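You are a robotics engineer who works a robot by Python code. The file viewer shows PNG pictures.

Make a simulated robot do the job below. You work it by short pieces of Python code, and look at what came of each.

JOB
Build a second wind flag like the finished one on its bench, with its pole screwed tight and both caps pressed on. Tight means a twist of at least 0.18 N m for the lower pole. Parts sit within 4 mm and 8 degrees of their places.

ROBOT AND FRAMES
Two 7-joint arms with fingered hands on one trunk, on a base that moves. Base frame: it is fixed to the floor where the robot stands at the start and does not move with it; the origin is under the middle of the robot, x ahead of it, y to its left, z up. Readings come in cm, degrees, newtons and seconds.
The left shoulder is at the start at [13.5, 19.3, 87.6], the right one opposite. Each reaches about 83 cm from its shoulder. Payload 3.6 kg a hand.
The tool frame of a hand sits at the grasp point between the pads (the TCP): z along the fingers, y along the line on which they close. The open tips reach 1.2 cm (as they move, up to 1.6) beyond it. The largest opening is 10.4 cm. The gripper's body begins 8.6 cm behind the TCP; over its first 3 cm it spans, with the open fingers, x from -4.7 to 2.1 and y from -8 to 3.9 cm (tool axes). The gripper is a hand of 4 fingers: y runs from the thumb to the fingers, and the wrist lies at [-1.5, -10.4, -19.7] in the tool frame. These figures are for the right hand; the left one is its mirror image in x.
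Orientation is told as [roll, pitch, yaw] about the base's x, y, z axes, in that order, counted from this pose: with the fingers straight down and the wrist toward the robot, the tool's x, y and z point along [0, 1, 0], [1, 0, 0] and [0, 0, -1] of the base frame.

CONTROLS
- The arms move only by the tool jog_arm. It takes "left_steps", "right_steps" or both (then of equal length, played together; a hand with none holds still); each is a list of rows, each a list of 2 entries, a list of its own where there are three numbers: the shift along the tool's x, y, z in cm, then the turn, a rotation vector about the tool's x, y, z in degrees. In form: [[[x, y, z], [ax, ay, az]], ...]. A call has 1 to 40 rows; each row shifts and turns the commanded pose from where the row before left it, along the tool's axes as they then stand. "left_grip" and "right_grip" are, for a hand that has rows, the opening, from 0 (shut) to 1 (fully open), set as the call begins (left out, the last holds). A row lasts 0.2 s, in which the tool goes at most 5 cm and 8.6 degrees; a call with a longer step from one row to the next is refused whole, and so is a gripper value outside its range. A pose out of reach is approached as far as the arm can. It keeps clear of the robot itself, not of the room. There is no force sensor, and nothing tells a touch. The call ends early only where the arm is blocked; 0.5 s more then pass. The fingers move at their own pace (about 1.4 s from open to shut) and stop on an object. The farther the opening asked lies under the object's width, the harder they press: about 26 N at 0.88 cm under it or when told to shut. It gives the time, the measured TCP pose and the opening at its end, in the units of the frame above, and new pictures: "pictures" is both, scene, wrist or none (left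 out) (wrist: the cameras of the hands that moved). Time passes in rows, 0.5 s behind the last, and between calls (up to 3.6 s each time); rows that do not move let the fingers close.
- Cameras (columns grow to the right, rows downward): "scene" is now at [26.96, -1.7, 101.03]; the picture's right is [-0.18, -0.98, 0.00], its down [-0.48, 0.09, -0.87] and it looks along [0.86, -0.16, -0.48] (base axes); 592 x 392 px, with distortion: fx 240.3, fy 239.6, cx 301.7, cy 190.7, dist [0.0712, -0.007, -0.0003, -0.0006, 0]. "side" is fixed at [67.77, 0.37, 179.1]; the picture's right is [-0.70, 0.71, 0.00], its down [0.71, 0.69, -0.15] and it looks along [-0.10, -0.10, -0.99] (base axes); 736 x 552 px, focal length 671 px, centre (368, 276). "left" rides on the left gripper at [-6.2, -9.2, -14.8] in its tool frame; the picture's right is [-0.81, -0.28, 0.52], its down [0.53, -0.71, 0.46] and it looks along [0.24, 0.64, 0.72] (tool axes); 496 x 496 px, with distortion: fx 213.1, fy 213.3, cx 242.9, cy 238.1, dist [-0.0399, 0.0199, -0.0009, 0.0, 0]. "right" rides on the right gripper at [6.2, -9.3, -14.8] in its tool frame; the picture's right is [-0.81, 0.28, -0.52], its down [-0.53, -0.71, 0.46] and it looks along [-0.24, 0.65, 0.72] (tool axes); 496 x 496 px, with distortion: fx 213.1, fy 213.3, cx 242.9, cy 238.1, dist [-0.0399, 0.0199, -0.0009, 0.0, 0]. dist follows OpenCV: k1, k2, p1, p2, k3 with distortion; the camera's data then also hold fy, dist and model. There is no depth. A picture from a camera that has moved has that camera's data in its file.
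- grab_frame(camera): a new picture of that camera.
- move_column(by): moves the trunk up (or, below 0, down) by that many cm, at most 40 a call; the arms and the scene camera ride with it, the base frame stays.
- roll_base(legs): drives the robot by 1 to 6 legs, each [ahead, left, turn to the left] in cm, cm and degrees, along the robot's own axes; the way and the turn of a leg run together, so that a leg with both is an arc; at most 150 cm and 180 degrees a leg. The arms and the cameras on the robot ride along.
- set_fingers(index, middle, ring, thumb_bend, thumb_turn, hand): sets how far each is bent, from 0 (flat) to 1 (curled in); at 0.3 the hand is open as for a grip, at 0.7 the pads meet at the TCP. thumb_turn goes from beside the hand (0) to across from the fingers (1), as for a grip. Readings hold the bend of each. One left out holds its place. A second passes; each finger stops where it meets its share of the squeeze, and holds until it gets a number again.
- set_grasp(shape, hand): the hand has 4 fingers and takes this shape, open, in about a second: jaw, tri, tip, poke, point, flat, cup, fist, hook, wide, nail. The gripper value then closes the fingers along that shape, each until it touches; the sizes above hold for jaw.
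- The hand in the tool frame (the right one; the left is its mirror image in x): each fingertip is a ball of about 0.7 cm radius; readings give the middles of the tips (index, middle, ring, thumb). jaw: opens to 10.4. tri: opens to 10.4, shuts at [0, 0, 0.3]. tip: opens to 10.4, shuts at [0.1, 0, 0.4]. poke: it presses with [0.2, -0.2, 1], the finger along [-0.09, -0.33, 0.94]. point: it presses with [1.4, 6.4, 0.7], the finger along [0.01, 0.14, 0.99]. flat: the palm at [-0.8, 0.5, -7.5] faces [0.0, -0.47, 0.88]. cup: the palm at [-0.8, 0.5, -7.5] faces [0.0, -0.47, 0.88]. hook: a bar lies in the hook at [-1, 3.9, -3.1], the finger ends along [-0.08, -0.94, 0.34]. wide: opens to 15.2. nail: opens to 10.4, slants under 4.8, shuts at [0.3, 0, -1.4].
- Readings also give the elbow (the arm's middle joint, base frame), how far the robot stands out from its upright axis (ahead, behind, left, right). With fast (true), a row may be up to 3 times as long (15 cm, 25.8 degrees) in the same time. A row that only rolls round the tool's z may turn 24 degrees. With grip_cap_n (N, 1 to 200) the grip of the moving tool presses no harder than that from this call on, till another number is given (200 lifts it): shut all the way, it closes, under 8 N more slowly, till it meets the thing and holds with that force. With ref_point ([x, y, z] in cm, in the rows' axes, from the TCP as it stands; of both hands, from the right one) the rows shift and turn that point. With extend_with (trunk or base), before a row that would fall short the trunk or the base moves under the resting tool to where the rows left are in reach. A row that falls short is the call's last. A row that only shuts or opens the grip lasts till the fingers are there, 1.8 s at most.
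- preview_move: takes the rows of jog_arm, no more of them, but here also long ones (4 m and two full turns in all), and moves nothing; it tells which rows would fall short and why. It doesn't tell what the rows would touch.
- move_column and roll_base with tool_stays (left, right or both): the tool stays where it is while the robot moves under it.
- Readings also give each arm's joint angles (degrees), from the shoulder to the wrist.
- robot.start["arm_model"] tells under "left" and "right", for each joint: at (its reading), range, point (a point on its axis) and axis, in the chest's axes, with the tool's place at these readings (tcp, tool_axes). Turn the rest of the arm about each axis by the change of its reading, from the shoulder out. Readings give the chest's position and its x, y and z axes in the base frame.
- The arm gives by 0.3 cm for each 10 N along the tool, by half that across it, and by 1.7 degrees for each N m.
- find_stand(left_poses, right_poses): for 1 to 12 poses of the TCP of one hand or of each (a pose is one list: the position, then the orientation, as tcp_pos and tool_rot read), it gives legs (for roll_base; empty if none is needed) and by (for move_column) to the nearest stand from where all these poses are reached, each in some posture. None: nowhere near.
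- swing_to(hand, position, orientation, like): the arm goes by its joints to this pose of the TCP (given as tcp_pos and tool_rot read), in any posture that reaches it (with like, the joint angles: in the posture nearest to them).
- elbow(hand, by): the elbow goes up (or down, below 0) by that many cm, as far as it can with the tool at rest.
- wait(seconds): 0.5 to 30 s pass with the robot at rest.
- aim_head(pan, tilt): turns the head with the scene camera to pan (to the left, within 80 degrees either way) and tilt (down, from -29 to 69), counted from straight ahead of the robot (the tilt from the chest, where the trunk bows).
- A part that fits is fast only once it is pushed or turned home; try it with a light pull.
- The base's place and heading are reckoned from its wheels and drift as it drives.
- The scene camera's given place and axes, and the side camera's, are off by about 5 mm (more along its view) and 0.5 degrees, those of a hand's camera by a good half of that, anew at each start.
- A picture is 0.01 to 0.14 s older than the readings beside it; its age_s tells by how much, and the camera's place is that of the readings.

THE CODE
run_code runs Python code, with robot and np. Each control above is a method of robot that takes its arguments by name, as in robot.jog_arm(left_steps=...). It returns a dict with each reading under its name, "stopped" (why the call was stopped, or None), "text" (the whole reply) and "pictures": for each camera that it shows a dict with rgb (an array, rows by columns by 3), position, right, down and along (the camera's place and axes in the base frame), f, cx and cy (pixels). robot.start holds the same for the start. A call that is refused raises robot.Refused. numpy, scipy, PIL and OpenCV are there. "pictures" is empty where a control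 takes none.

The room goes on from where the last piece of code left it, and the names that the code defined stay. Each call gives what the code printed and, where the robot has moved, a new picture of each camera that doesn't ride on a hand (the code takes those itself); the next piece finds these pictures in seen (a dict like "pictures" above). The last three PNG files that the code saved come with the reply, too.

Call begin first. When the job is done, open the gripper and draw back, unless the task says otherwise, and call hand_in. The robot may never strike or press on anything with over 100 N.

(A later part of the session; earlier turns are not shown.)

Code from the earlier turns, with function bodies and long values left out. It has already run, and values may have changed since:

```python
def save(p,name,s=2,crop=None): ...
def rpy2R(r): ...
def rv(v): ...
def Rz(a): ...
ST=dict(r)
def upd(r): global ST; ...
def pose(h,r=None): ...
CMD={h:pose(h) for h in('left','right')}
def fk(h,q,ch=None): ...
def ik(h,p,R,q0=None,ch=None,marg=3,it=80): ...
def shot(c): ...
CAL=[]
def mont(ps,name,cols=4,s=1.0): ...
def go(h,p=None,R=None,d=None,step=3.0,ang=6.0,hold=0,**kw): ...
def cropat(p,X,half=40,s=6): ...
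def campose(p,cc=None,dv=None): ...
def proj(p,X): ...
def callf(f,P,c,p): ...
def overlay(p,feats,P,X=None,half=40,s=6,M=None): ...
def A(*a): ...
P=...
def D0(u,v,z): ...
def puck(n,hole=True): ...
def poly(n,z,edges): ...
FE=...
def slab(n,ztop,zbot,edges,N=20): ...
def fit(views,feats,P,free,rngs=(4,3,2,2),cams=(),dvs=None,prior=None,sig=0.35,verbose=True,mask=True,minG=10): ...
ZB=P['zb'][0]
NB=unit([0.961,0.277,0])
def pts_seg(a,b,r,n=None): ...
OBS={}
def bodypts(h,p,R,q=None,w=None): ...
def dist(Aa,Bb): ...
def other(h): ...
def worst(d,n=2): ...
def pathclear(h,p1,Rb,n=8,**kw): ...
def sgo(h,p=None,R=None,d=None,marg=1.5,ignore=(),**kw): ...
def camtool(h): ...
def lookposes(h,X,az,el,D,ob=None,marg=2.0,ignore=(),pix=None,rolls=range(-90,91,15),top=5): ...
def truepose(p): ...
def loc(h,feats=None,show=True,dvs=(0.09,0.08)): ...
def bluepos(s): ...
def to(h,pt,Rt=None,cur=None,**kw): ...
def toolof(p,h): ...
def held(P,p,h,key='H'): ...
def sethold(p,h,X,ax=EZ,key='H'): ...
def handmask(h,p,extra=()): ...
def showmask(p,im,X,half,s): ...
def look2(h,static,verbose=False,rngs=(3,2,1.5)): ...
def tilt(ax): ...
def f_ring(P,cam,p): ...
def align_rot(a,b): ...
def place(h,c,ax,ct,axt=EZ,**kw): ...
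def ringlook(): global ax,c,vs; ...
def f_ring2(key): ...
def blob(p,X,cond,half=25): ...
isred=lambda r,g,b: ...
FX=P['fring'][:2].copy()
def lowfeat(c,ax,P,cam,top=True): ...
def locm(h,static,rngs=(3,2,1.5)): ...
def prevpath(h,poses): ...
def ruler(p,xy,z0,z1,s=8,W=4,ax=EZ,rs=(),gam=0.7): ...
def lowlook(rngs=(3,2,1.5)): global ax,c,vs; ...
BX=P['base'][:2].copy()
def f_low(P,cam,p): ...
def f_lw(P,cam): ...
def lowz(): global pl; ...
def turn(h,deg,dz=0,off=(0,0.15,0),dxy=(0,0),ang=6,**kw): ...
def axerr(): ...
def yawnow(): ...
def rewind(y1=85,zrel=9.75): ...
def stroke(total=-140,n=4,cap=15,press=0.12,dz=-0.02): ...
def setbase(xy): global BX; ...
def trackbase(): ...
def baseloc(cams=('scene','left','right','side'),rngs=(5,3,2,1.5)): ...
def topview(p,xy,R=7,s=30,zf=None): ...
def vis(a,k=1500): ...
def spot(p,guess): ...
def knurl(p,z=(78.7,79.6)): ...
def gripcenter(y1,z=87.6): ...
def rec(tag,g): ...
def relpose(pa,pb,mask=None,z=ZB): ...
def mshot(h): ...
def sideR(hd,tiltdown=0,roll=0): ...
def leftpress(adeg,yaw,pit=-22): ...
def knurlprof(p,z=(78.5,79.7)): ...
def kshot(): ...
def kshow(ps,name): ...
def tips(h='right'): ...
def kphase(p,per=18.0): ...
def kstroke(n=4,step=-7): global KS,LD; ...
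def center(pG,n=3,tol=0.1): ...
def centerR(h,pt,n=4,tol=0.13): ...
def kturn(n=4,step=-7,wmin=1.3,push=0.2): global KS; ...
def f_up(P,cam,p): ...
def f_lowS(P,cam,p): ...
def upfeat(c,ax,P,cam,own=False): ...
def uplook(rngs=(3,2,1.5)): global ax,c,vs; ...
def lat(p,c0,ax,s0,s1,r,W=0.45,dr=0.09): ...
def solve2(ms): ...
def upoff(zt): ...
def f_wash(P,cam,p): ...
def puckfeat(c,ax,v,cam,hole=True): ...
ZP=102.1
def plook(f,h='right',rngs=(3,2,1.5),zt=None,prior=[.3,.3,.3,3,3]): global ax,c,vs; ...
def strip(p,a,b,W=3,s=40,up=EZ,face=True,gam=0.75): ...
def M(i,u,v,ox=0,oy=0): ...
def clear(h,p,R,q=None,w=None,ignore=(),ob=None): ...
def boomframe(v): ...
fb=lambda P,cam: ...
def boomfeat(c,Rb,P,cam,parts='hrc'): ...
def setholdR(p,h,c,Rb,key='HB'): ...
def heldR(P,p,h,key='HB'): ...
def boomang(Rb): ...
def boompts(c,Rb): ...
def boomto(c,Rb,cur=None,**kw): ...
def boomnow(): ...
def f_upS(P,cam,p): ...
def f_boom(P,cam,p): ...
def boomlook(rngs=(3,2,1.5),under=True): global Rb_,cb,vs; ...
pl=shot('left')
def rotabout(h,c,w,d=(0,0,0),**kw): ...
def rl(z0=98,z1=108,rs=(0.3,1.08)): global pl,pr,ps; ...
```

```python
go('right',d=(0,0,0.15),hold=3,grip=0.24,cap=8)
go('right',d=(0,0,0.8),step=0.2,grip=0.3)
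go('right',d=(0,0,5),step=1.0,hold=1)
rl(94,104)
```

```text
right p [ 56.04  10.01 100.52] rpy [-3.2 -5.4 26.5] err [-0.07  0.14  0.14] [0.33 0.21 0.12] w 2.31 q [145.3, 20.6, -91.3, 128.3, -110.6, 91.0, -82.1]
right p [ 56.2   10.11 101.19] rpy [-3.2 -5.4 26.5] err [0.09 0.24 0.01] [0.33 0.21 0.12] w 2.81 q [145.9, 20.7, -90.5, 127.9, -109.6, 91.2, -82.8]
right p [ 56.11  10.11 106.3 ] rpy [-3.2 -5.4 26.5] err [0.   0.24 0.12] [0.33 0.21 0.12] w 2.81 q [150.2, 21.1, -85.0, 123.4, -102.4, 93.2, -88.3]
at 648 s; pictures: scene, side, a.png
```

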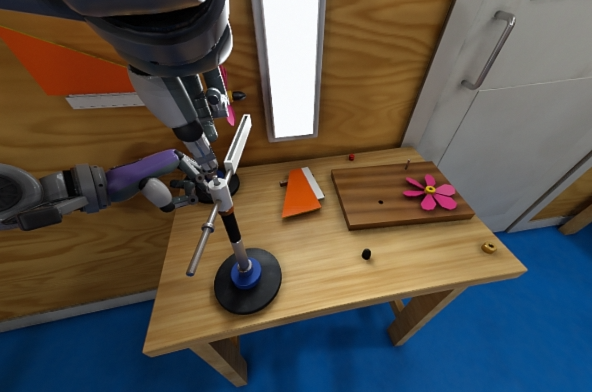

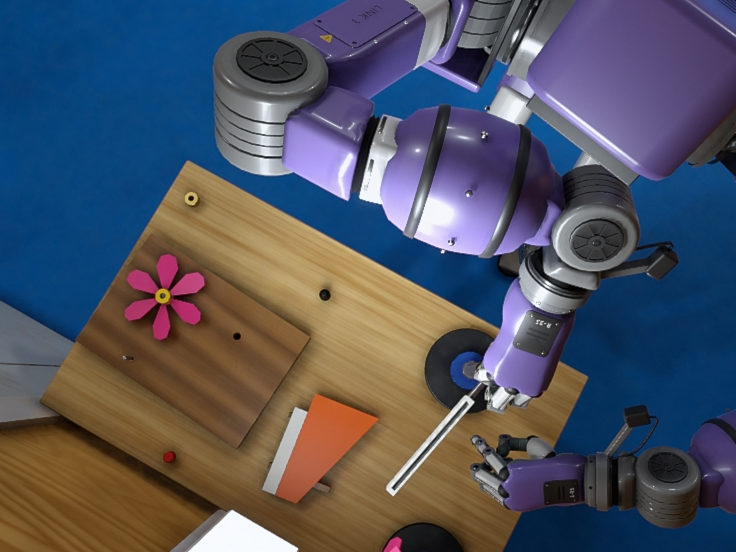

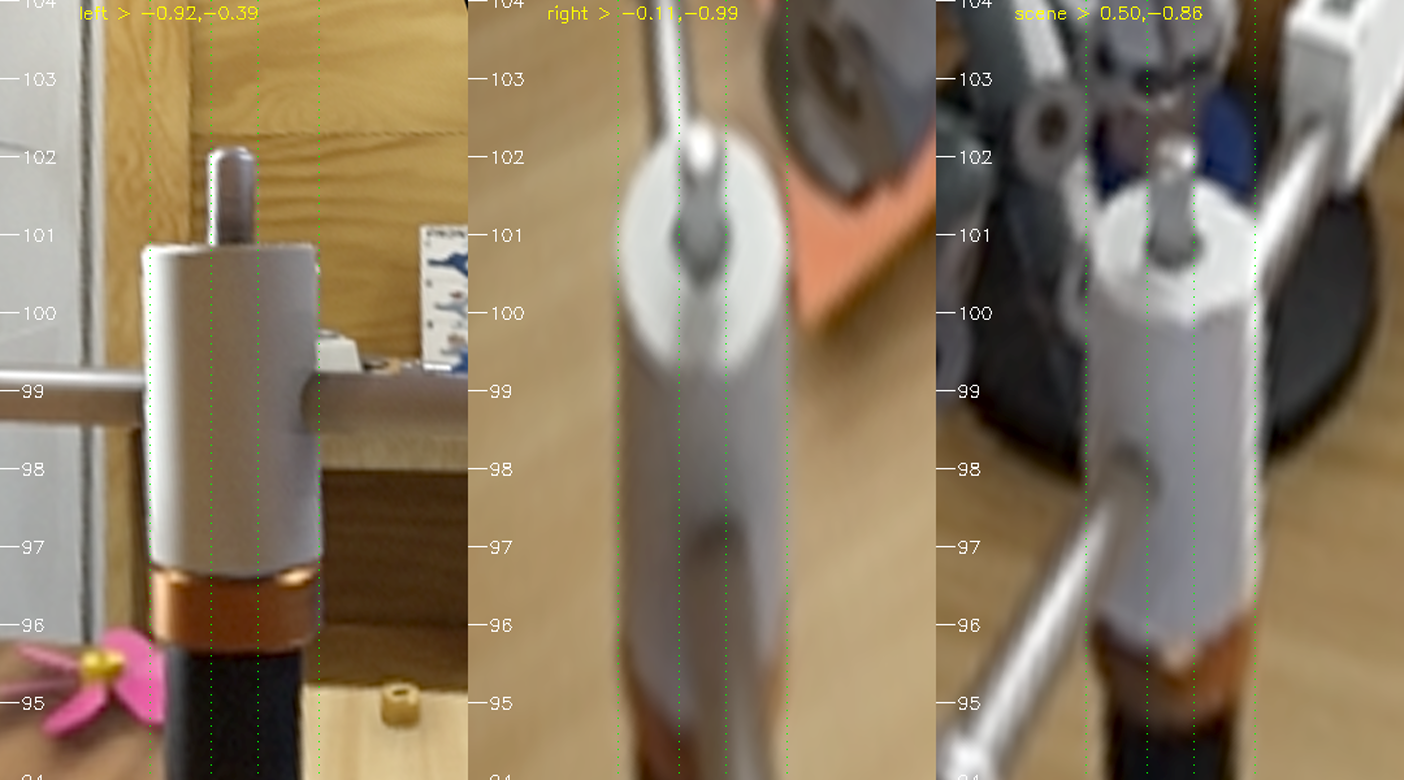

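```python
def setboom(hd):
    global BH
    BH=hd;OBS['boom']=boompts(A(*BX,98.87),Rz(hd))
setboom(183)
print(OBS['stud'][[0,-1]],len(OBS['stud']))
OBS['board']=np.vstack([pts_seg(a,b,1.0) for a,b in [((70.4,-11,75.65),(88.4,-7.3,75.65)),((88.4,-7.3,75.65),(94.2,-34.5,75.65)),((94.2,-34.5,75.65),(76.5,-38.2,75.65)),((76.5,-38.2,75.65),(70.4,-11,75.65))]])
def triR(yaw,tl,pit=0):
    return rpy2R([0,0,yaw])@rv([0,tl,0])@rv([pit,0,0])
RC=A(97.28,-12.61,ZB+1.3)
print(fk('right',ST['right_joint angles'])[2][:2])
for yaw in (60,75,90,106,-45,-60,-74):
    for tl in (-35,-25,-15,15,25,35):
        R=triR(yaw,tl)
        if R[:,2]@A(*NB[:2],0)<0: continue
        q,e=ik('right',RC,R,[110,40,-80,40,-60,60,-20])
        c=clear('right',RC,R,q,w=1.5,ignore=('bench',))
        print(yaw,tl,'e %.1f'%e,q.round(),worst(c,3))
```

```text
[[ 56.16  10.24  78.     0.9 ]
 [ 56.16  10.24 101.9    0.3 ]] 26
[[ 27.5  -14.94 110.25]
 [ 29.46 -21.45 110.25]]
60 -35 e 0.0 [ 123.   26. -144.   50.  -73.    4.  157.] [('wall', -1.6), ('board', 2.6), ('lamp', 3.6)]
60 -25 e 0.0 [ 113.   29. -112.   36.  -58.   25.  122.] [('wall', -2.1), ('board', 3.2), ('lamp', 4.5)]
60 -15 e 1.3 [107.  17. -86.   5. -58.  46. 103.] [('wall', -2.6), ('board', 3.7), ('lamp', 5.4)]
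75 -35 e 0.0 [ 109.   34. -102.   42.  -54.   22.   95.] [('wall', -1.0), ('board', 2.8), ('lamp', 4.5)]
75 -25 e 0.2 [106.  21. -90.  11. -49.  44.  82.] [('wall', -1.6), ('board', 3.4), ('lamp', 5.0)]
75 -15 e 3.1 [106.  26. -85.  20. -56.  50.  93.] [('wall', -2.2), ('board', 4.0), ('lamp', 5.4)]
90 -35 e 0.1 [104.  23. -81.  11. -45.  48.  56.] [('wall', -0.6), ('board', 3.1), ('lamp', 5.6)]
90 -25 e 2.6 [104.  27. -80.  20. -54.  52.  71.] [('wall', -0.9), ('board', 3.9), ('lamp', 5.6)]
90 -15 e 5.1 [106.  27. -83.  20. -54.  58.  79.] [('wall', -1.5), ('board', 4.4), ('lamp', 5.9)]
106 -35 e 3.1 [103.  23. -74.   8. -48.  61.  42.] [('wall', -0.2), ('board', 2.9), ('lamp', 6.2)]
106 -25 e 4.7 [104.  30. -80.  24. -52.  59.  59.] [('wall', -0.4), ('board', 3.6), ('lamp', 6.2)]
106 -15 e 7.3 [106.  27. -82.  20. -53.  67.  66.] [('wall', -0.6), ('board', 4.1), ('lamp', 6.2)]
-45 15 e 0.0 [ 114.   19. -119.   33. -109.   50.  -78.] [('lamp', -0.3), ('wall', -0.1), ('board', 3.9)]
-45 25 e 0.0 [ 116.   27. -120.   48. -122.   43.  -59.] [('wall', 0.4), ('lamp', 2.6), ('board', 3.4)]
-45 35 e 0.0 [ 115.   33. -119.   57. -138.   38.  -40.] [('wall', 0.8), ('board', 2.3), ('lamp', 5.5)]
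-60 15 e 0.6 [ 108.    5. -120.    5. -100.   56.  -80.] [('lamp', -1.9), ('wall', 0.8), ('board', 3.2)]
-60 25 e 0.0 [ 115.   19. -123.   40. -117.   53.  -50.] [('lamp', 0.0), ('wall', 1.0), ('board', 2.6)]
-60 35 e 0.0 [ 116.   25. -125.   52. -131.   50.  -29.] [('wall', 1.1), ('board', 1.8), ('lamp', 2.9)]
-74 15 e 2.5 [ 110.    5. -126.   10.  -97.   64.  -65.] [('lamp', -1.6), ('wall', -1.6), ('board', 2.2)]
-74 25 e 0.2 [ 108.    5. -120.   11. -108.   59.  -55.] [('lamp', -1.6), ('wall', 1.4), ('board', 1.7)]
-74 35 e 0.0 [ 114.   16. -126.   40. -121.   58.  -26.] [('lamp', 0.4), ('board', 0.9), ('wall', 1.4)]
at 648 s; pictures: none, as the robot has not moved
```

```python
sgo('right',(60,2,110),rpy2R([0,0,10]),marg=1.0)
sgo('right',(74,-14,100),triR(-20,12))
upd(robot.set_grasp(shape='tip',hand='right'))
RR=triR(-50,31)
sgo('right',RC-RR[:,2]*9,RR,grip=0.22,cap=8,hold=2)
print(ST['right_fingertips'])
pr=mshot('right');save(pr,'a.png',2)
```

```text
right p [ 59.82   2.09 110.  ] rpy [ 0.4 -0.1 10.1] err [-0.18  0.09  0.  ] [ 0.41 -0.03  0.1 ] w 2.81 q [153.7, 34.0, -82.7, 121.3, -92.2, 99.6, -87.5]
right p [ 73.92 -13.9  100.  ] rpy [ 11.9   0.2 -19.7] err [-0.08  0.1   0.  ] [-0.03  0.22  0.3 ] w 2.81 q [139.1, 63.8, -93.0, 121.7, -115.1, 88.5, -82.6]
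right p [ 93.56 -15.4   83.14] rpy [ 31.1   0.3 -50. ] err [-0.17  0.19 -0.16] [ 0.29  0.12 -0.  ] w 2.41 q [114.9, 45.7, -98.4, 78.0, -140.6, 62.2, -51.0]
[[0.15, 1.84, 0.43], [-0.82, -0.4, -4.74], [-2.44, -0.68, -5.6], [-0.04, -2.06, 0.33]]
at 655 s; pictures: scene, side, a.png
```

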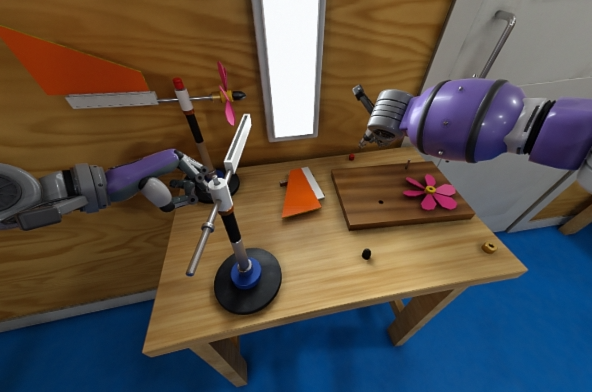

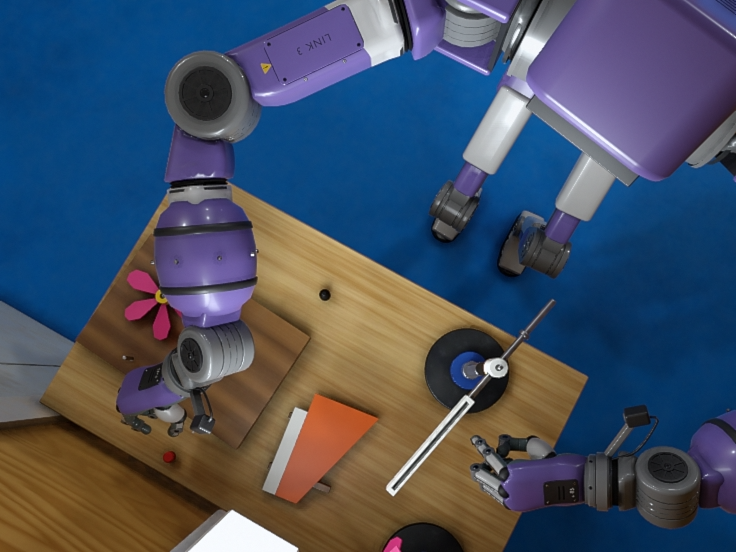

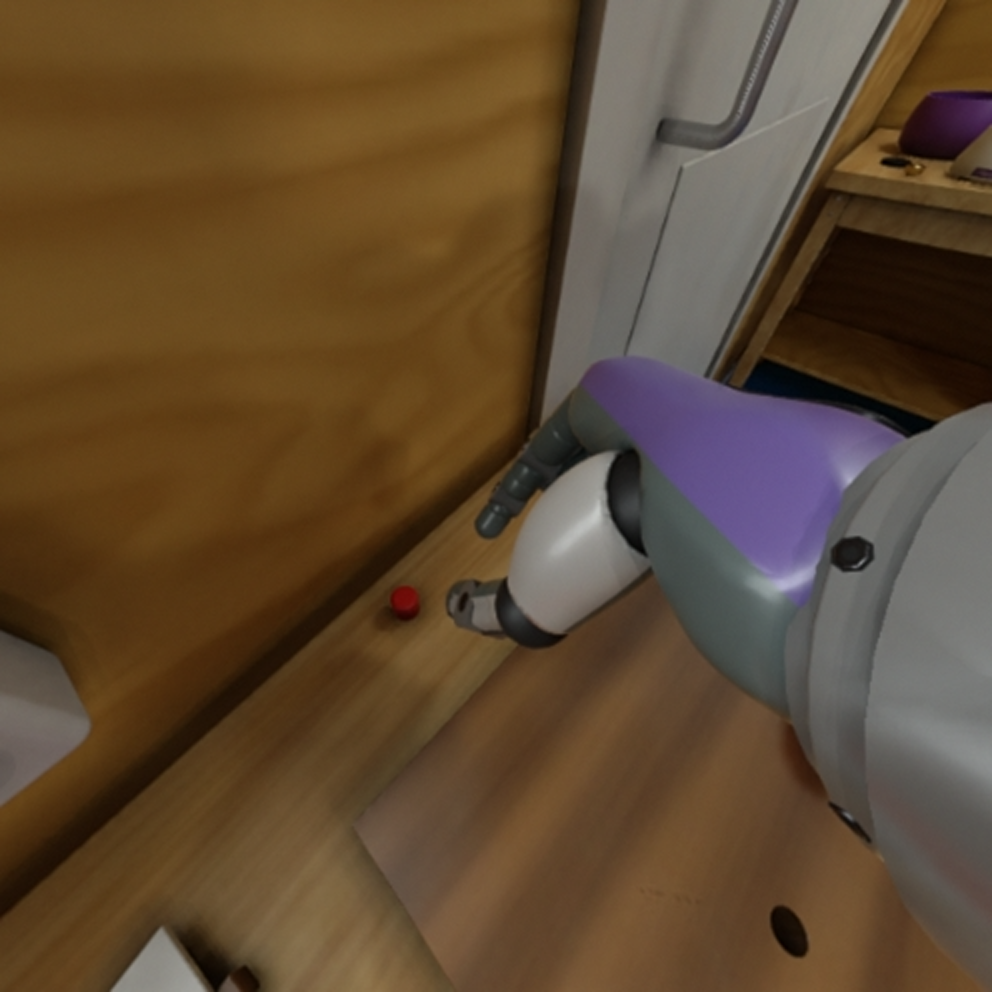

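```python
v1=pr
sgo('right',RC-RR[:,2]*4,RR,hold=2,marg=0.5)
v2=mshot('right');v3=shot('side')
red0=P['red'].copy()
print(fit([v1,v2],{'red':FE['red']},P,[('red',[0,1])],rngs=(4,3,2)),P['red'],red0)
mont([overlay(v,{'red':FE['red']},P,A(*P['red'][:2],ZB+1),30,7) for v in(v1,v2,v3)],'a.png',3,1)
save(v2,'b.png',2)
```

```text
right p [ 95.39 -13.63  78.64] rpy [ 31.1   0.3 -50. ] err [-0.31  0.3  -0.37] [ 0.29  0.12 -0.  ] w 2.27 q [110.3, 38.4, -98.6, 66.2, -142.1, 56.6, -50.4]
rng 2 n 38 med|r| 0.217 frac>1px 0.00
({('red', 0): 0.013, ('red', 1): 0.014}, array([], dtype=float64)) [ 97.19 -12.53   0.71   1.65] [ 97.28 -12.61   0.71   1.65]
at 656 s; pictures: scene, side, a.png, b.png
```

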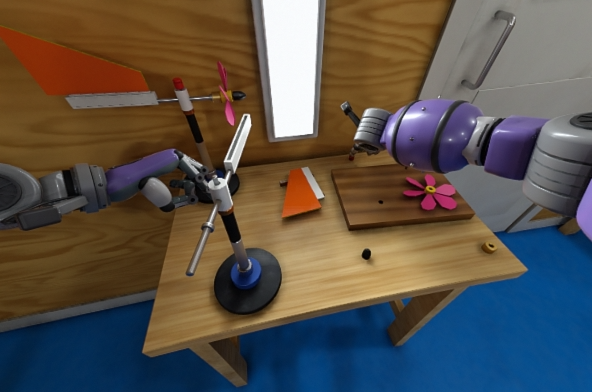

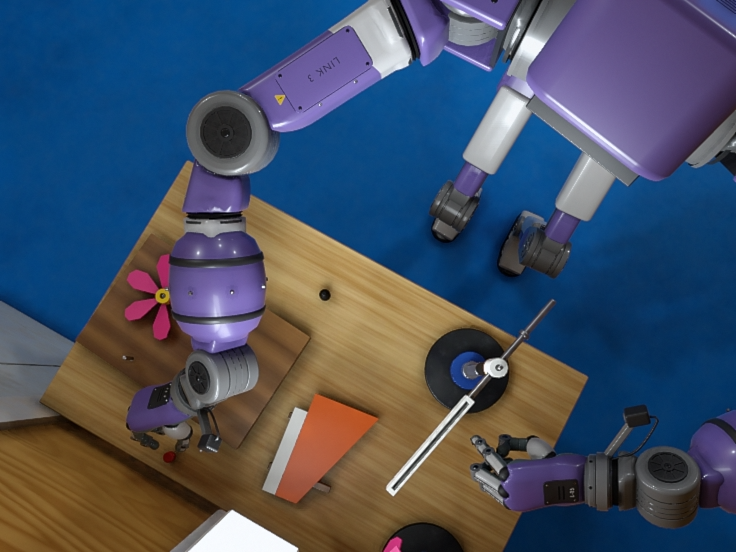

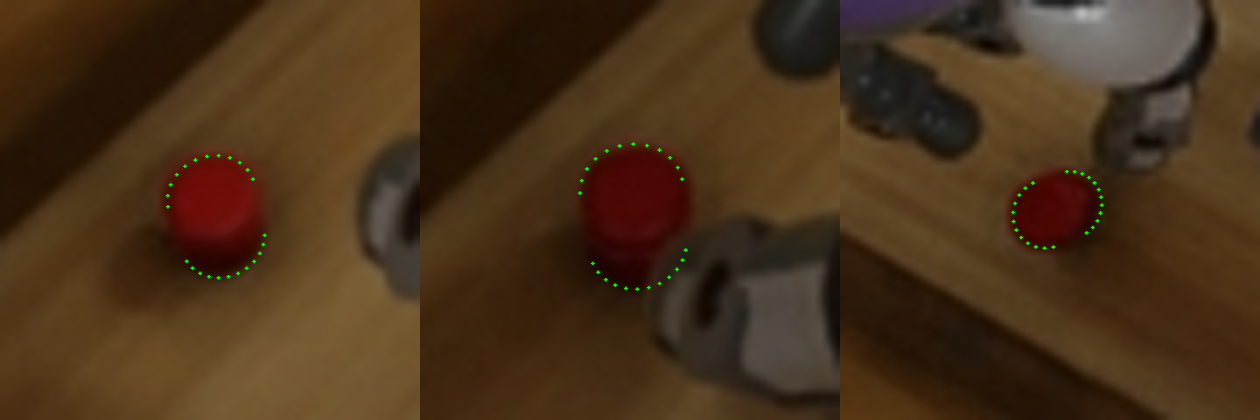

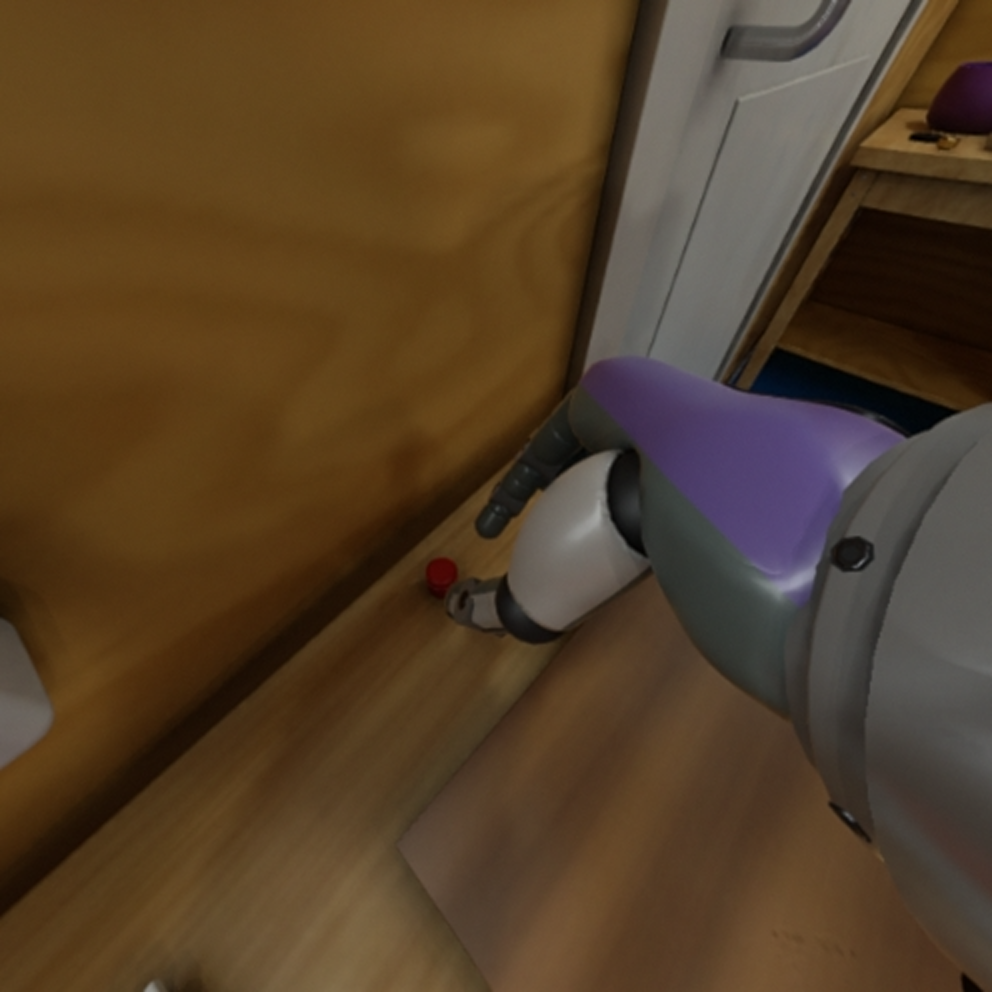

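```python
X=A(*FX,102);c=[]
for i,p in enumerate(CAL+[pl]):
    cp=campose(p);Y=(X-cp[0])@cp[1]
    if Y[2]>0:
        u,v=proj(p,X)
        if 10<u<p['rgb'].shape[1]-10 and 10<v<p['rgb'].shape[0]-10 and Y[2]>0.45*np.linalg.norm(Y): c.append((np.linalg.norm(Y)*Y[2]/np.linalg.norm(Y),i))
c.sort();print(c)
mont([ruler((CAL+[pl])[i],FX,99,104,s=14,W=2,rs=(0.71,)) for _,i in c[:5]],'a.png',5,1)
X=A(*P['red'][:2],ZB+1);c=[]
for i,p in enumerate(CAL):
    cp=campose(p);Y=(X-cp[0])@cp[1]
    if Y[2]>0:
        u,v=proj(p,X)
        if 10<u<p['rgb'].shape[1]-10 and 10<v<p['rgb'].shape[0]-10 and Y[2]>0.45*np.linalg.norm(Y): c.append((Y[2],i))
c.sort();print(c[:5])
mont([ruler(p,P['red'],73,78,s=14,W=2,rs=(0.71,)) for p in [CAL[i] for _,i in c[:3]]+[v1,v2]],'b.png',5,1)
```

```text
[(np.float64(18.206774269652296), 20), (np.float64(23.561735740371507), 28), (np.float64(25.32082705460665), 18), (np.float64(27.969939384680252), 22), (np.float64(34.03841323925253), 17), (np.float64(34.79755955419007), 11), (np.float64(36.05348288348768), 13), (np.float64(36.97938198073907), 25), (np.float64(37.627987818148036), 10), (np.float64(47.151190750511994), 26), (np.float64(47.31568693255033), 12)]
[(np.float64(29.774278369281966), 5), (np.float64(34.59317603280527), 2), (np.float64(38.025246324684346), 8), (np.float64(41.11028763710263), 3), (np.float64(43.57950461902342), 1)]
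at 656 s; pictures: a.png, b.png
```

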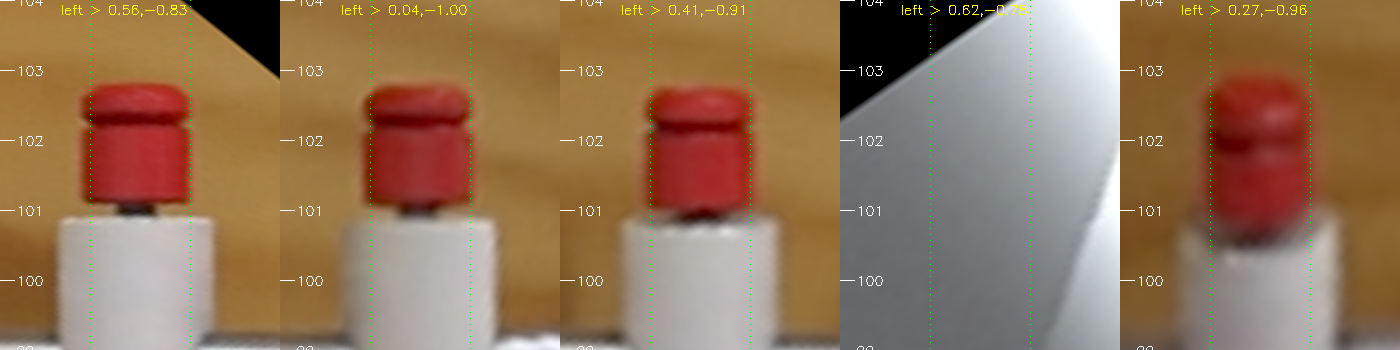

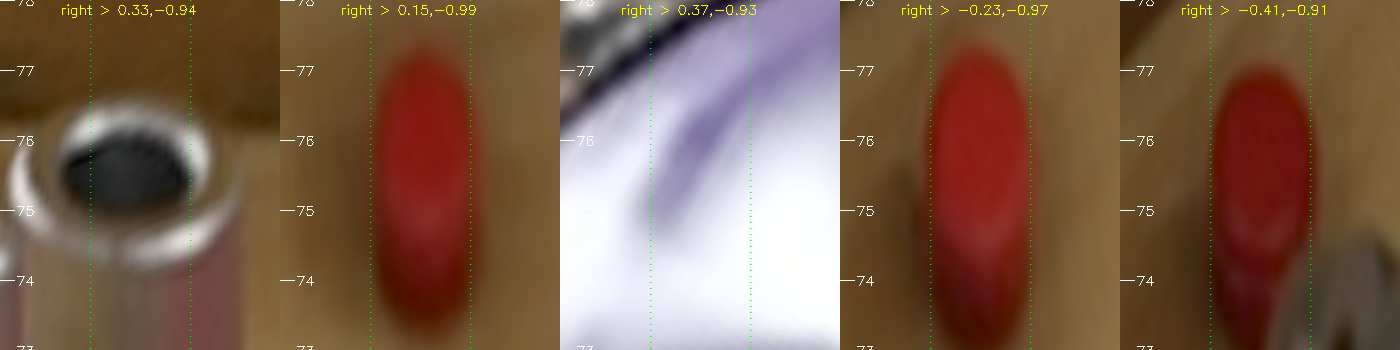

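```python
P['red'][2]=0.75
tc=A(0.07,-0.1,0.38);tg=A(97.2,-12.54,ZB+1.0)-RR@tc
to('right',tg+A(0,0,2.0)-RR[:,2]*0.3,step=0.8,hold=1)
centerR('right',tg+A(0,0,1.2))
to('right',tg,step=0.3,hold=1)
centerR('right',tg)
v2=mshot('right');v3=shot('side');v4=shot('scene')
mont([overlay(v,{'red':FE['red']},P,A(*P['red'][:2],ZB+1),30,7) for v in(v2,v3,v4)],'a.png',3,1)
```

```text
right p [ 97.14 -12.93  78.14] rpy [ 31.1   0.3 -50. ] err [-0.12  0.25 -0.07] [ 0.29  0.12 -0.  ] w 2.27 q [109.5, 33.9, -98.1, 57.7, -140.4, 53.6, -53.4]
err [ 0.07  0.04 -0.05]
right p [ 97.09 -12.8   75.64] rpy [ 30.9   0.3 -50.2] err [ 0.08  0.21 -0.09] [ 0.17  0.27 -0.2 ] w 2.27 q [106.9, 31.9, -98.4, 54.0, -141.8, 50.9, -52.2]
err [ 0.02 -0.02  0.06]
at 660 s; pictures: scene, side, a.png
```

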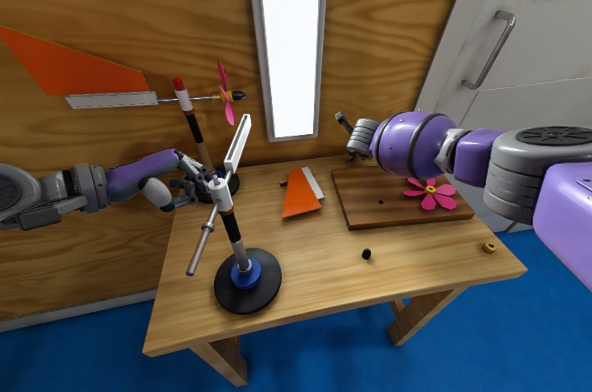

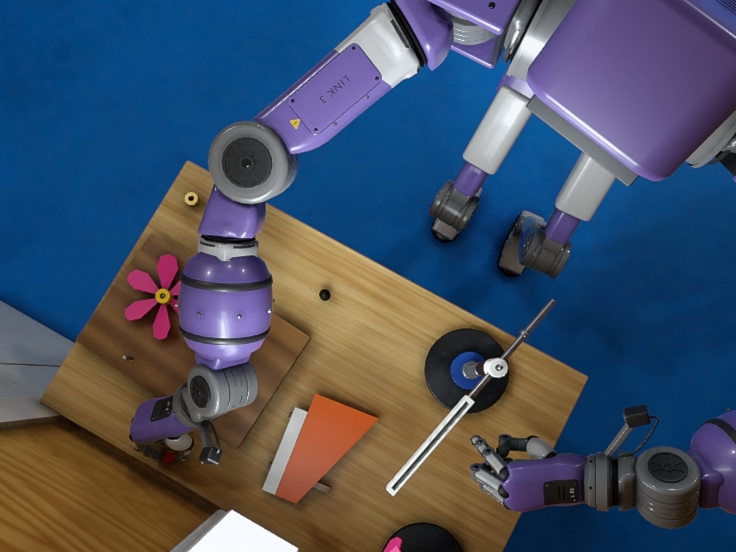

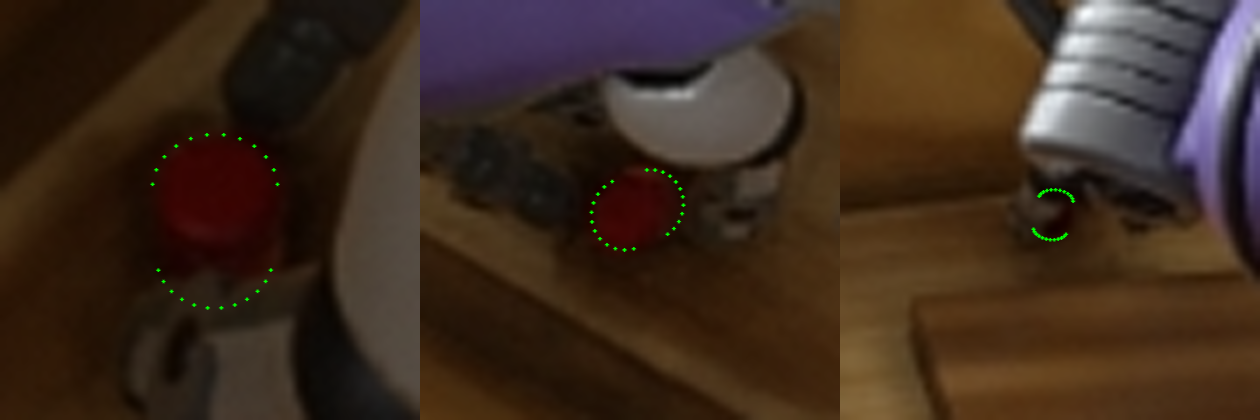

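```python
go('right',hold=8,grip=0,cap=4)
print(tips())
go('right',hold=3,grip=0,cap=6)
v1=mshot('right');print(tips())
go('right',d=(-0.5,-0.2,3),step=0.5,hold=1)
v2=mshot('right');v3=shot('side');print(tips())
X=pose('right')[0]
mont([cropat(v1,A(*P['red'][:2],ZB+1),30,7),cropat(v2,X,30,7),cropat(v3,X,30,7)],'a.png',3,1)
```

```text
right p [ 97.08 -12.8   75.66] rpy [ 30.9   0.3 -50.2] err [ 0.07  0.21 -0.07] [ 0.17  0.27 -0.2 ] w 0.91 q [106.9, 32.0, -98.4, 54.0, -141.8, 50.9, -52.1]
idx [0.07 1.26 0.38] mid [-0.89 -0.44 -5.49] th [ 0.06 -1.29  0.32]
right p [ 97.09 -12.8   75.66] rpy [ 30.9   0.3 -50.2] err [ 0.08  0.21 -0.07] [ 0.17  0.27 -0.2 ] w 0.91 q [106.9, 32.0, -98.4, 54.0, -141.8, 50.9, -52.1]
idx [0.07 1.26 0.38] mid [-0.87 -0.27 -5.82] th [ 0.06 -1.29  0.32]
right p [ 96.57 -12.92  78.53] rpy [ 30.9   0.3 -50.2] err [ 0.06  0.29 -0.2 ] [ 0.17  0.27 -0.2 ] w 0.91 q [110.6, 35.3, -99.8, 60.8, -140.3, 54.5, -51.7]
idx [0.07 1.26 0.38] mid [-0.87 -0.21 -5.95] th [ 0.06 -1.29  0.32]
at 666 s; pictures: scene, side, a.png
```

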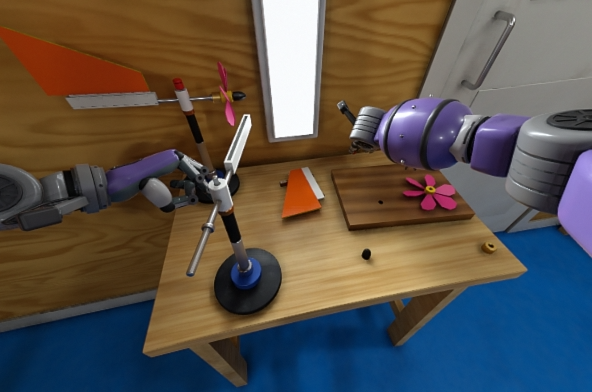

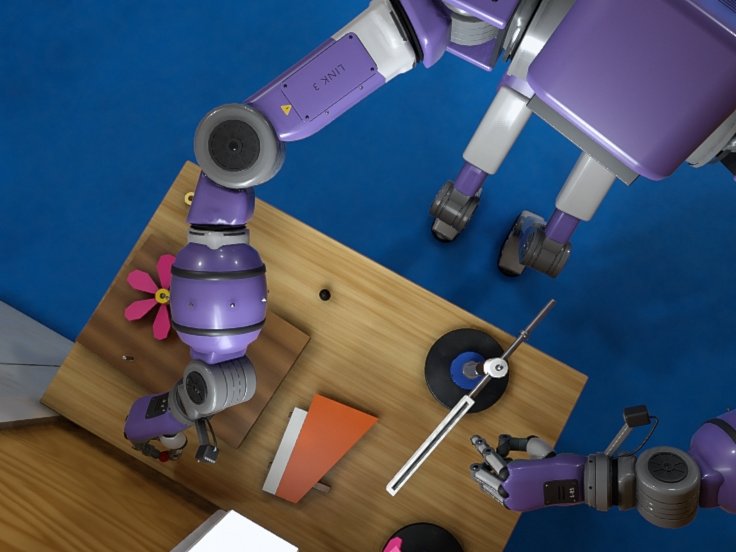

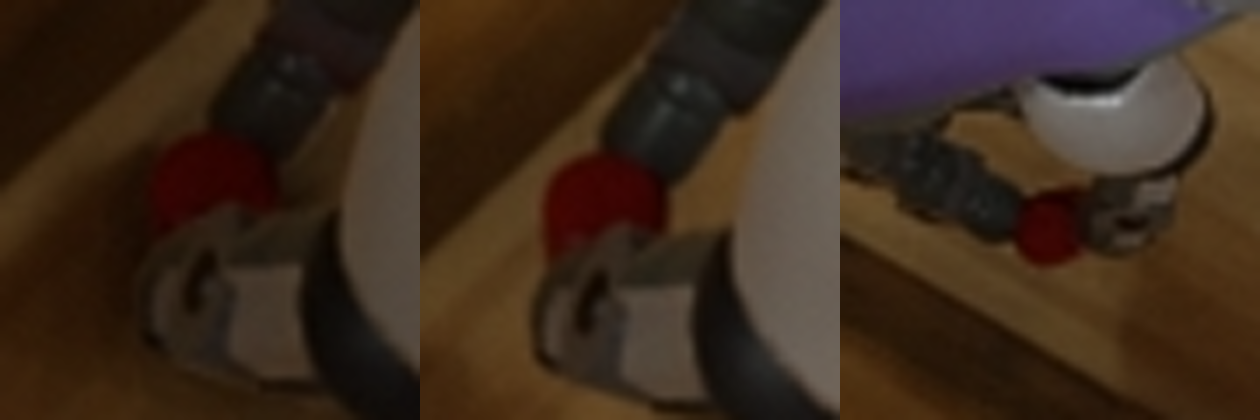

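```python
sgo('right',CMD['right'][0]+A(-7,-3,9),marg=0.5)
sgo('right',(76,-12,103),triR(-20,31))
R2=triR(20,31)
sgo('right',(60,2,110),triR(10,31))
tg=A(*BX,ZP+1.0+2.0)-R2@tc
sgo('right',tg+A(0,0,2),R2,hold=1,marg=0.8)
to('right',tg,R2,step=0.6,hold=2)
rl(99,109,rs=(0.3,0.75));save(pl,'b.png',1.5)
```

```text
right p [ 89.51 -15.92  87.64] rpy [ 30.9   0.2 -50.2] err [-0.    0.29 -0.09] [ 0.09  0.21 -0.2 ] w 0.91 q [119.5, 52.9, -97.7, 93.1, -139.7, 70.9, -49.3]
right p [ 76.   -12.09 102.91] rpy [ 31.    0.4 -20. ] err [ 0.   -0.09 -0.09] [ 0.14  0.38 -0.  ] w 0.9 q [137.8, 69.8, -90.2, 122.2, -116.7, 72.8, -76.4]
right p [ 60.4    2.08 110.07] rpy [31.4  0.  10.1] err [0.4  0.08 0.07] [0.39 0.07 0.1 ] w 0.9 q [147.6, 55.0, -81.0, 132.6, -97.0, 73.0, -78.7]
right p [ 56.51  10.24 107.34] rpy [31.3  0.1 19.8] err [ 0.17  0.21 -0.05] [ 0.25  0.2  -0.2 ] w 0.9 q [143.1, 40.9, -83.1, 131.1, -104.4, 68.6, -74.0]
right p [ 56.23   9.89 105.43] rpy [30.8  0.2 20.1] err [ 0.06  0.06 -0.01] [-0.01  0.32 -0.1 ] w 0.85 q [141.2, 41.5, -84.2, 133.2, -107.2, 68.2, -73.0]
at 674 s; pictures: scene, side, a.png, b.png
```

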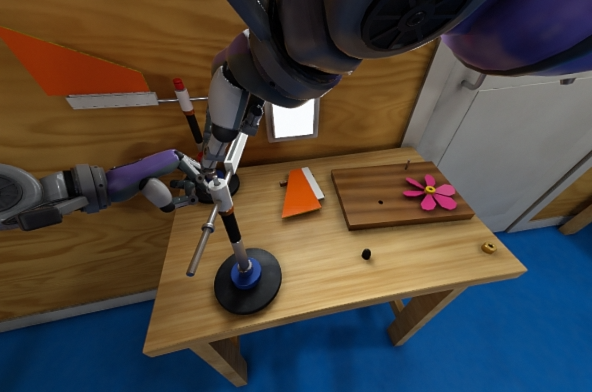

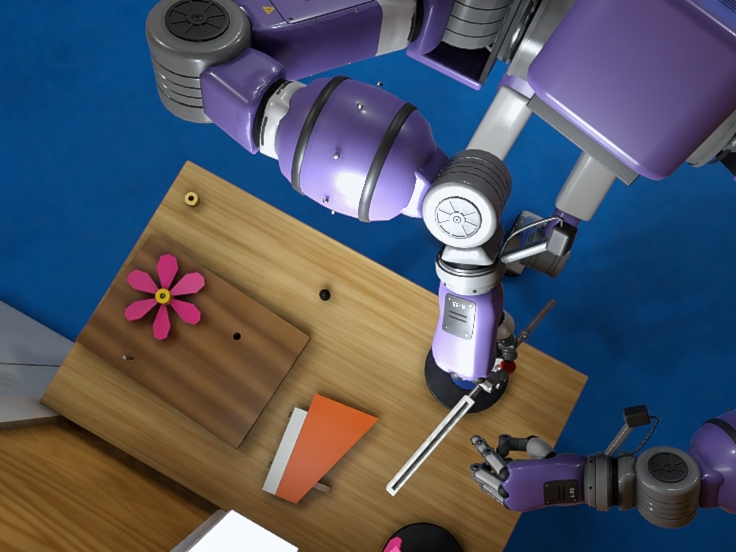

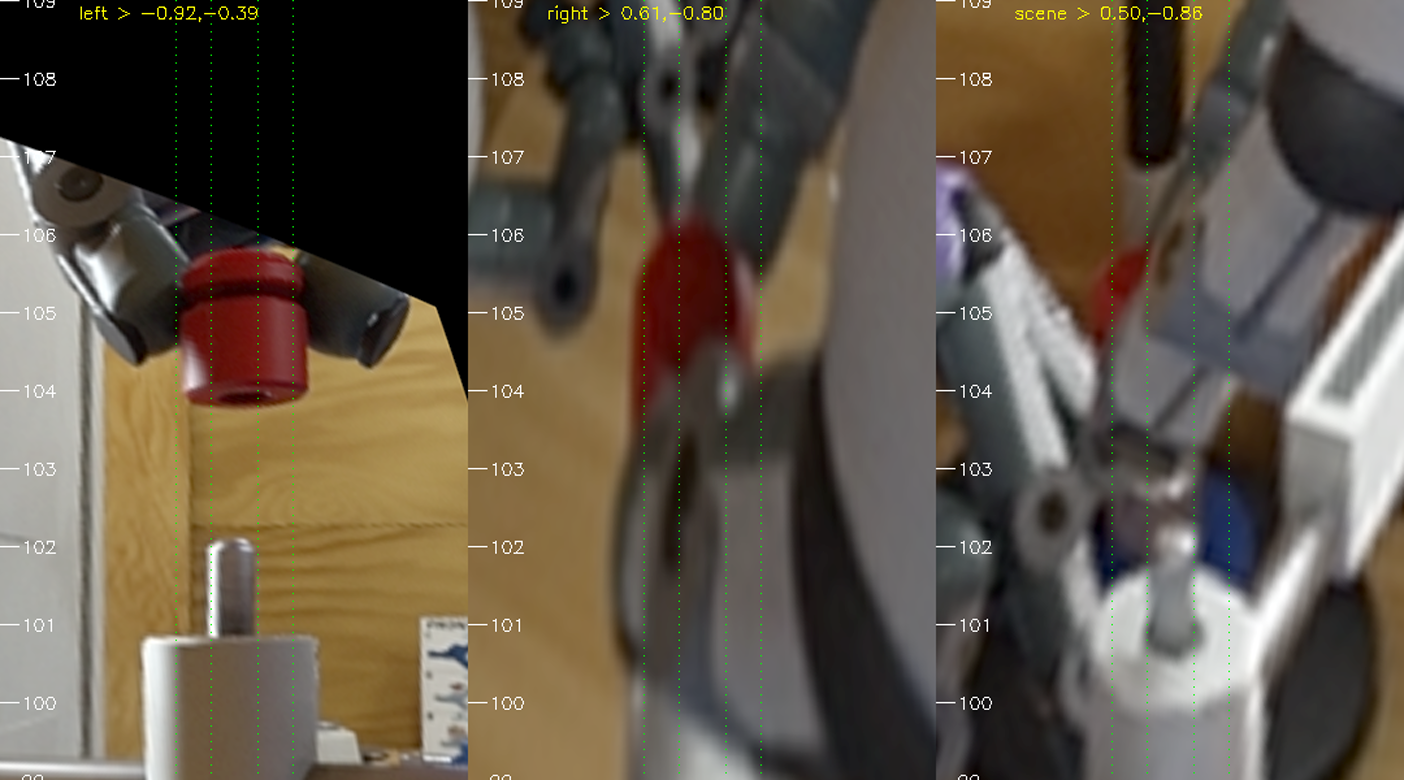

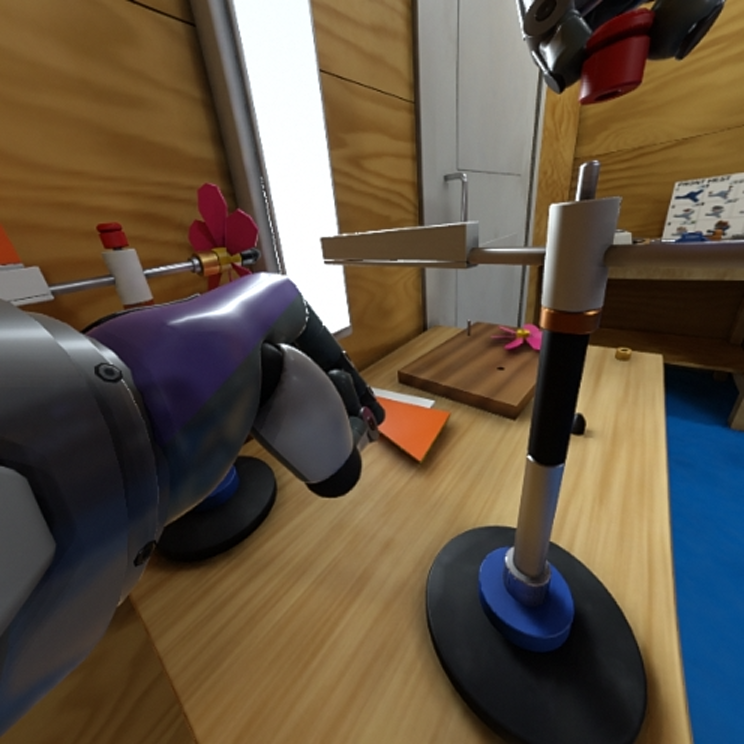

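```python
go('right',d=(0.1,-0.05,-1.3),step=0.4,hold=2)
rl(99,106,rs=(0.3,0.78));print(tips())
LP1=(CMD['left'][0].copy(),CMD['left'][1].copy())
for az in (150,165,180,195):
    print(az);o=lookposes('left',A(*BX,102.3),az,0,15,marg=1.5,top=3)
```

```text
right p [ 56.44  10.09 104.17] rpy [30.8  0.2 20.1] err [0.17 0.31 0.03] [-0.01  0.32 -0.1 ] w 0.85 q [139.5, 41.3, -85.3, 133.6, -109.9, 67.6, -72.4]
idx [0.05 1.21 0.37] mid [-0.87 -0.21 -5.95] th [-0.03 -1.19  0.35]
150
[ 61.91  19.43 104.2 ] [-57.12 -61.57  34.99] [('boom', 6.2), ('other', 6.6)] [ 97.  71. -88. 137. 123.  48. -34.] (0.75, 0.25)
[ 61.97  19.54 101.33] [-66.45 -47.55  42.65] [('boom', 6.2), ('other', 7.4)] [ 95.  70. -89. 137. 129.  52. -26.] (0.75, 0.25)
[61.66 19.   98.52] [-71.74 -33.09  46.1 ] [('boom', 6.0), ('stud', 7.7)] [ 94.  69. -92. 138. 135.  54. -18.] (0.75, 0.25)
165
180
195
at 675 s; pictures: scene, side, a.png
```

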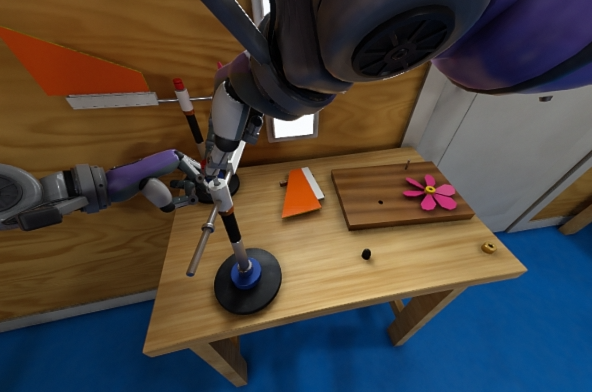

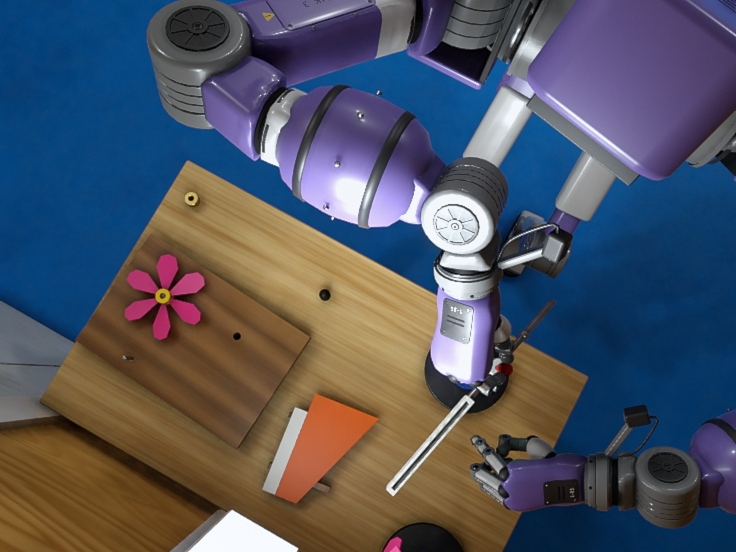

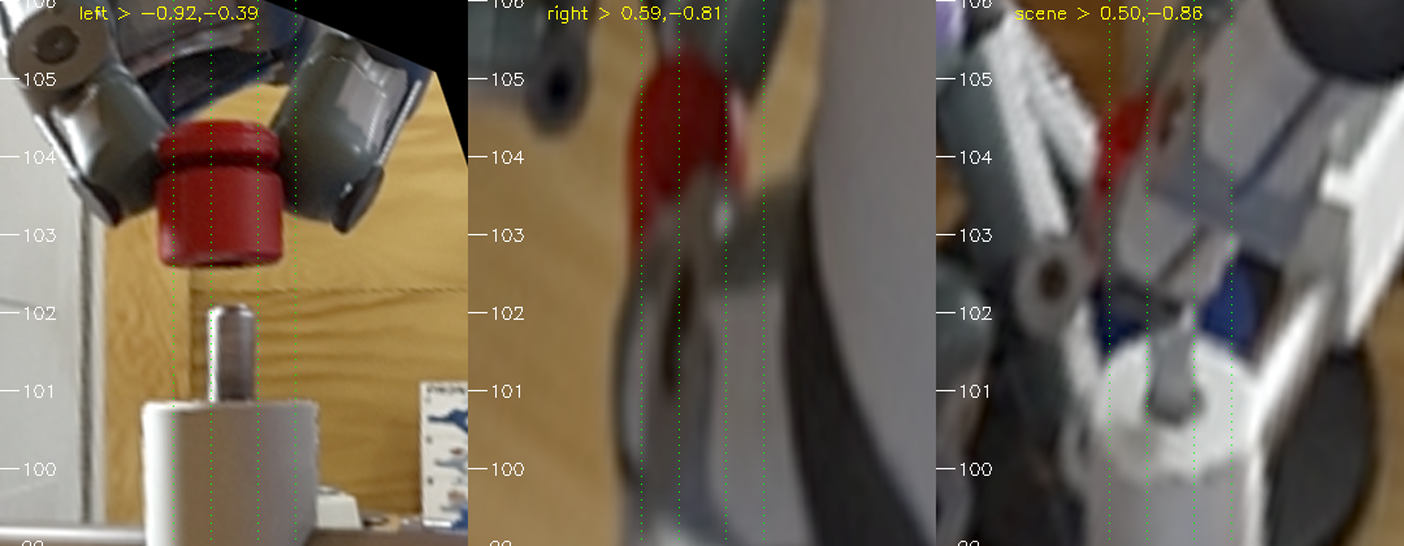

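```python
go('right',d=(-0.06,-0.25,-0.2),step=0.4,hold=2)
rl(99,106,rs=(0.3,0.78))
```

```text
right p [ 56.31   9.75 104.11] rpy [30.8  0.2 20.1] err [0.1  0.22 0.17] [-0.01  0.32 -0.1 ] w 0.85 q [139.4, 41.9, -85.3, 134.2, -110.0, 67.6, -72.3]
at 676 s; pictures: scene, side, a.png
```

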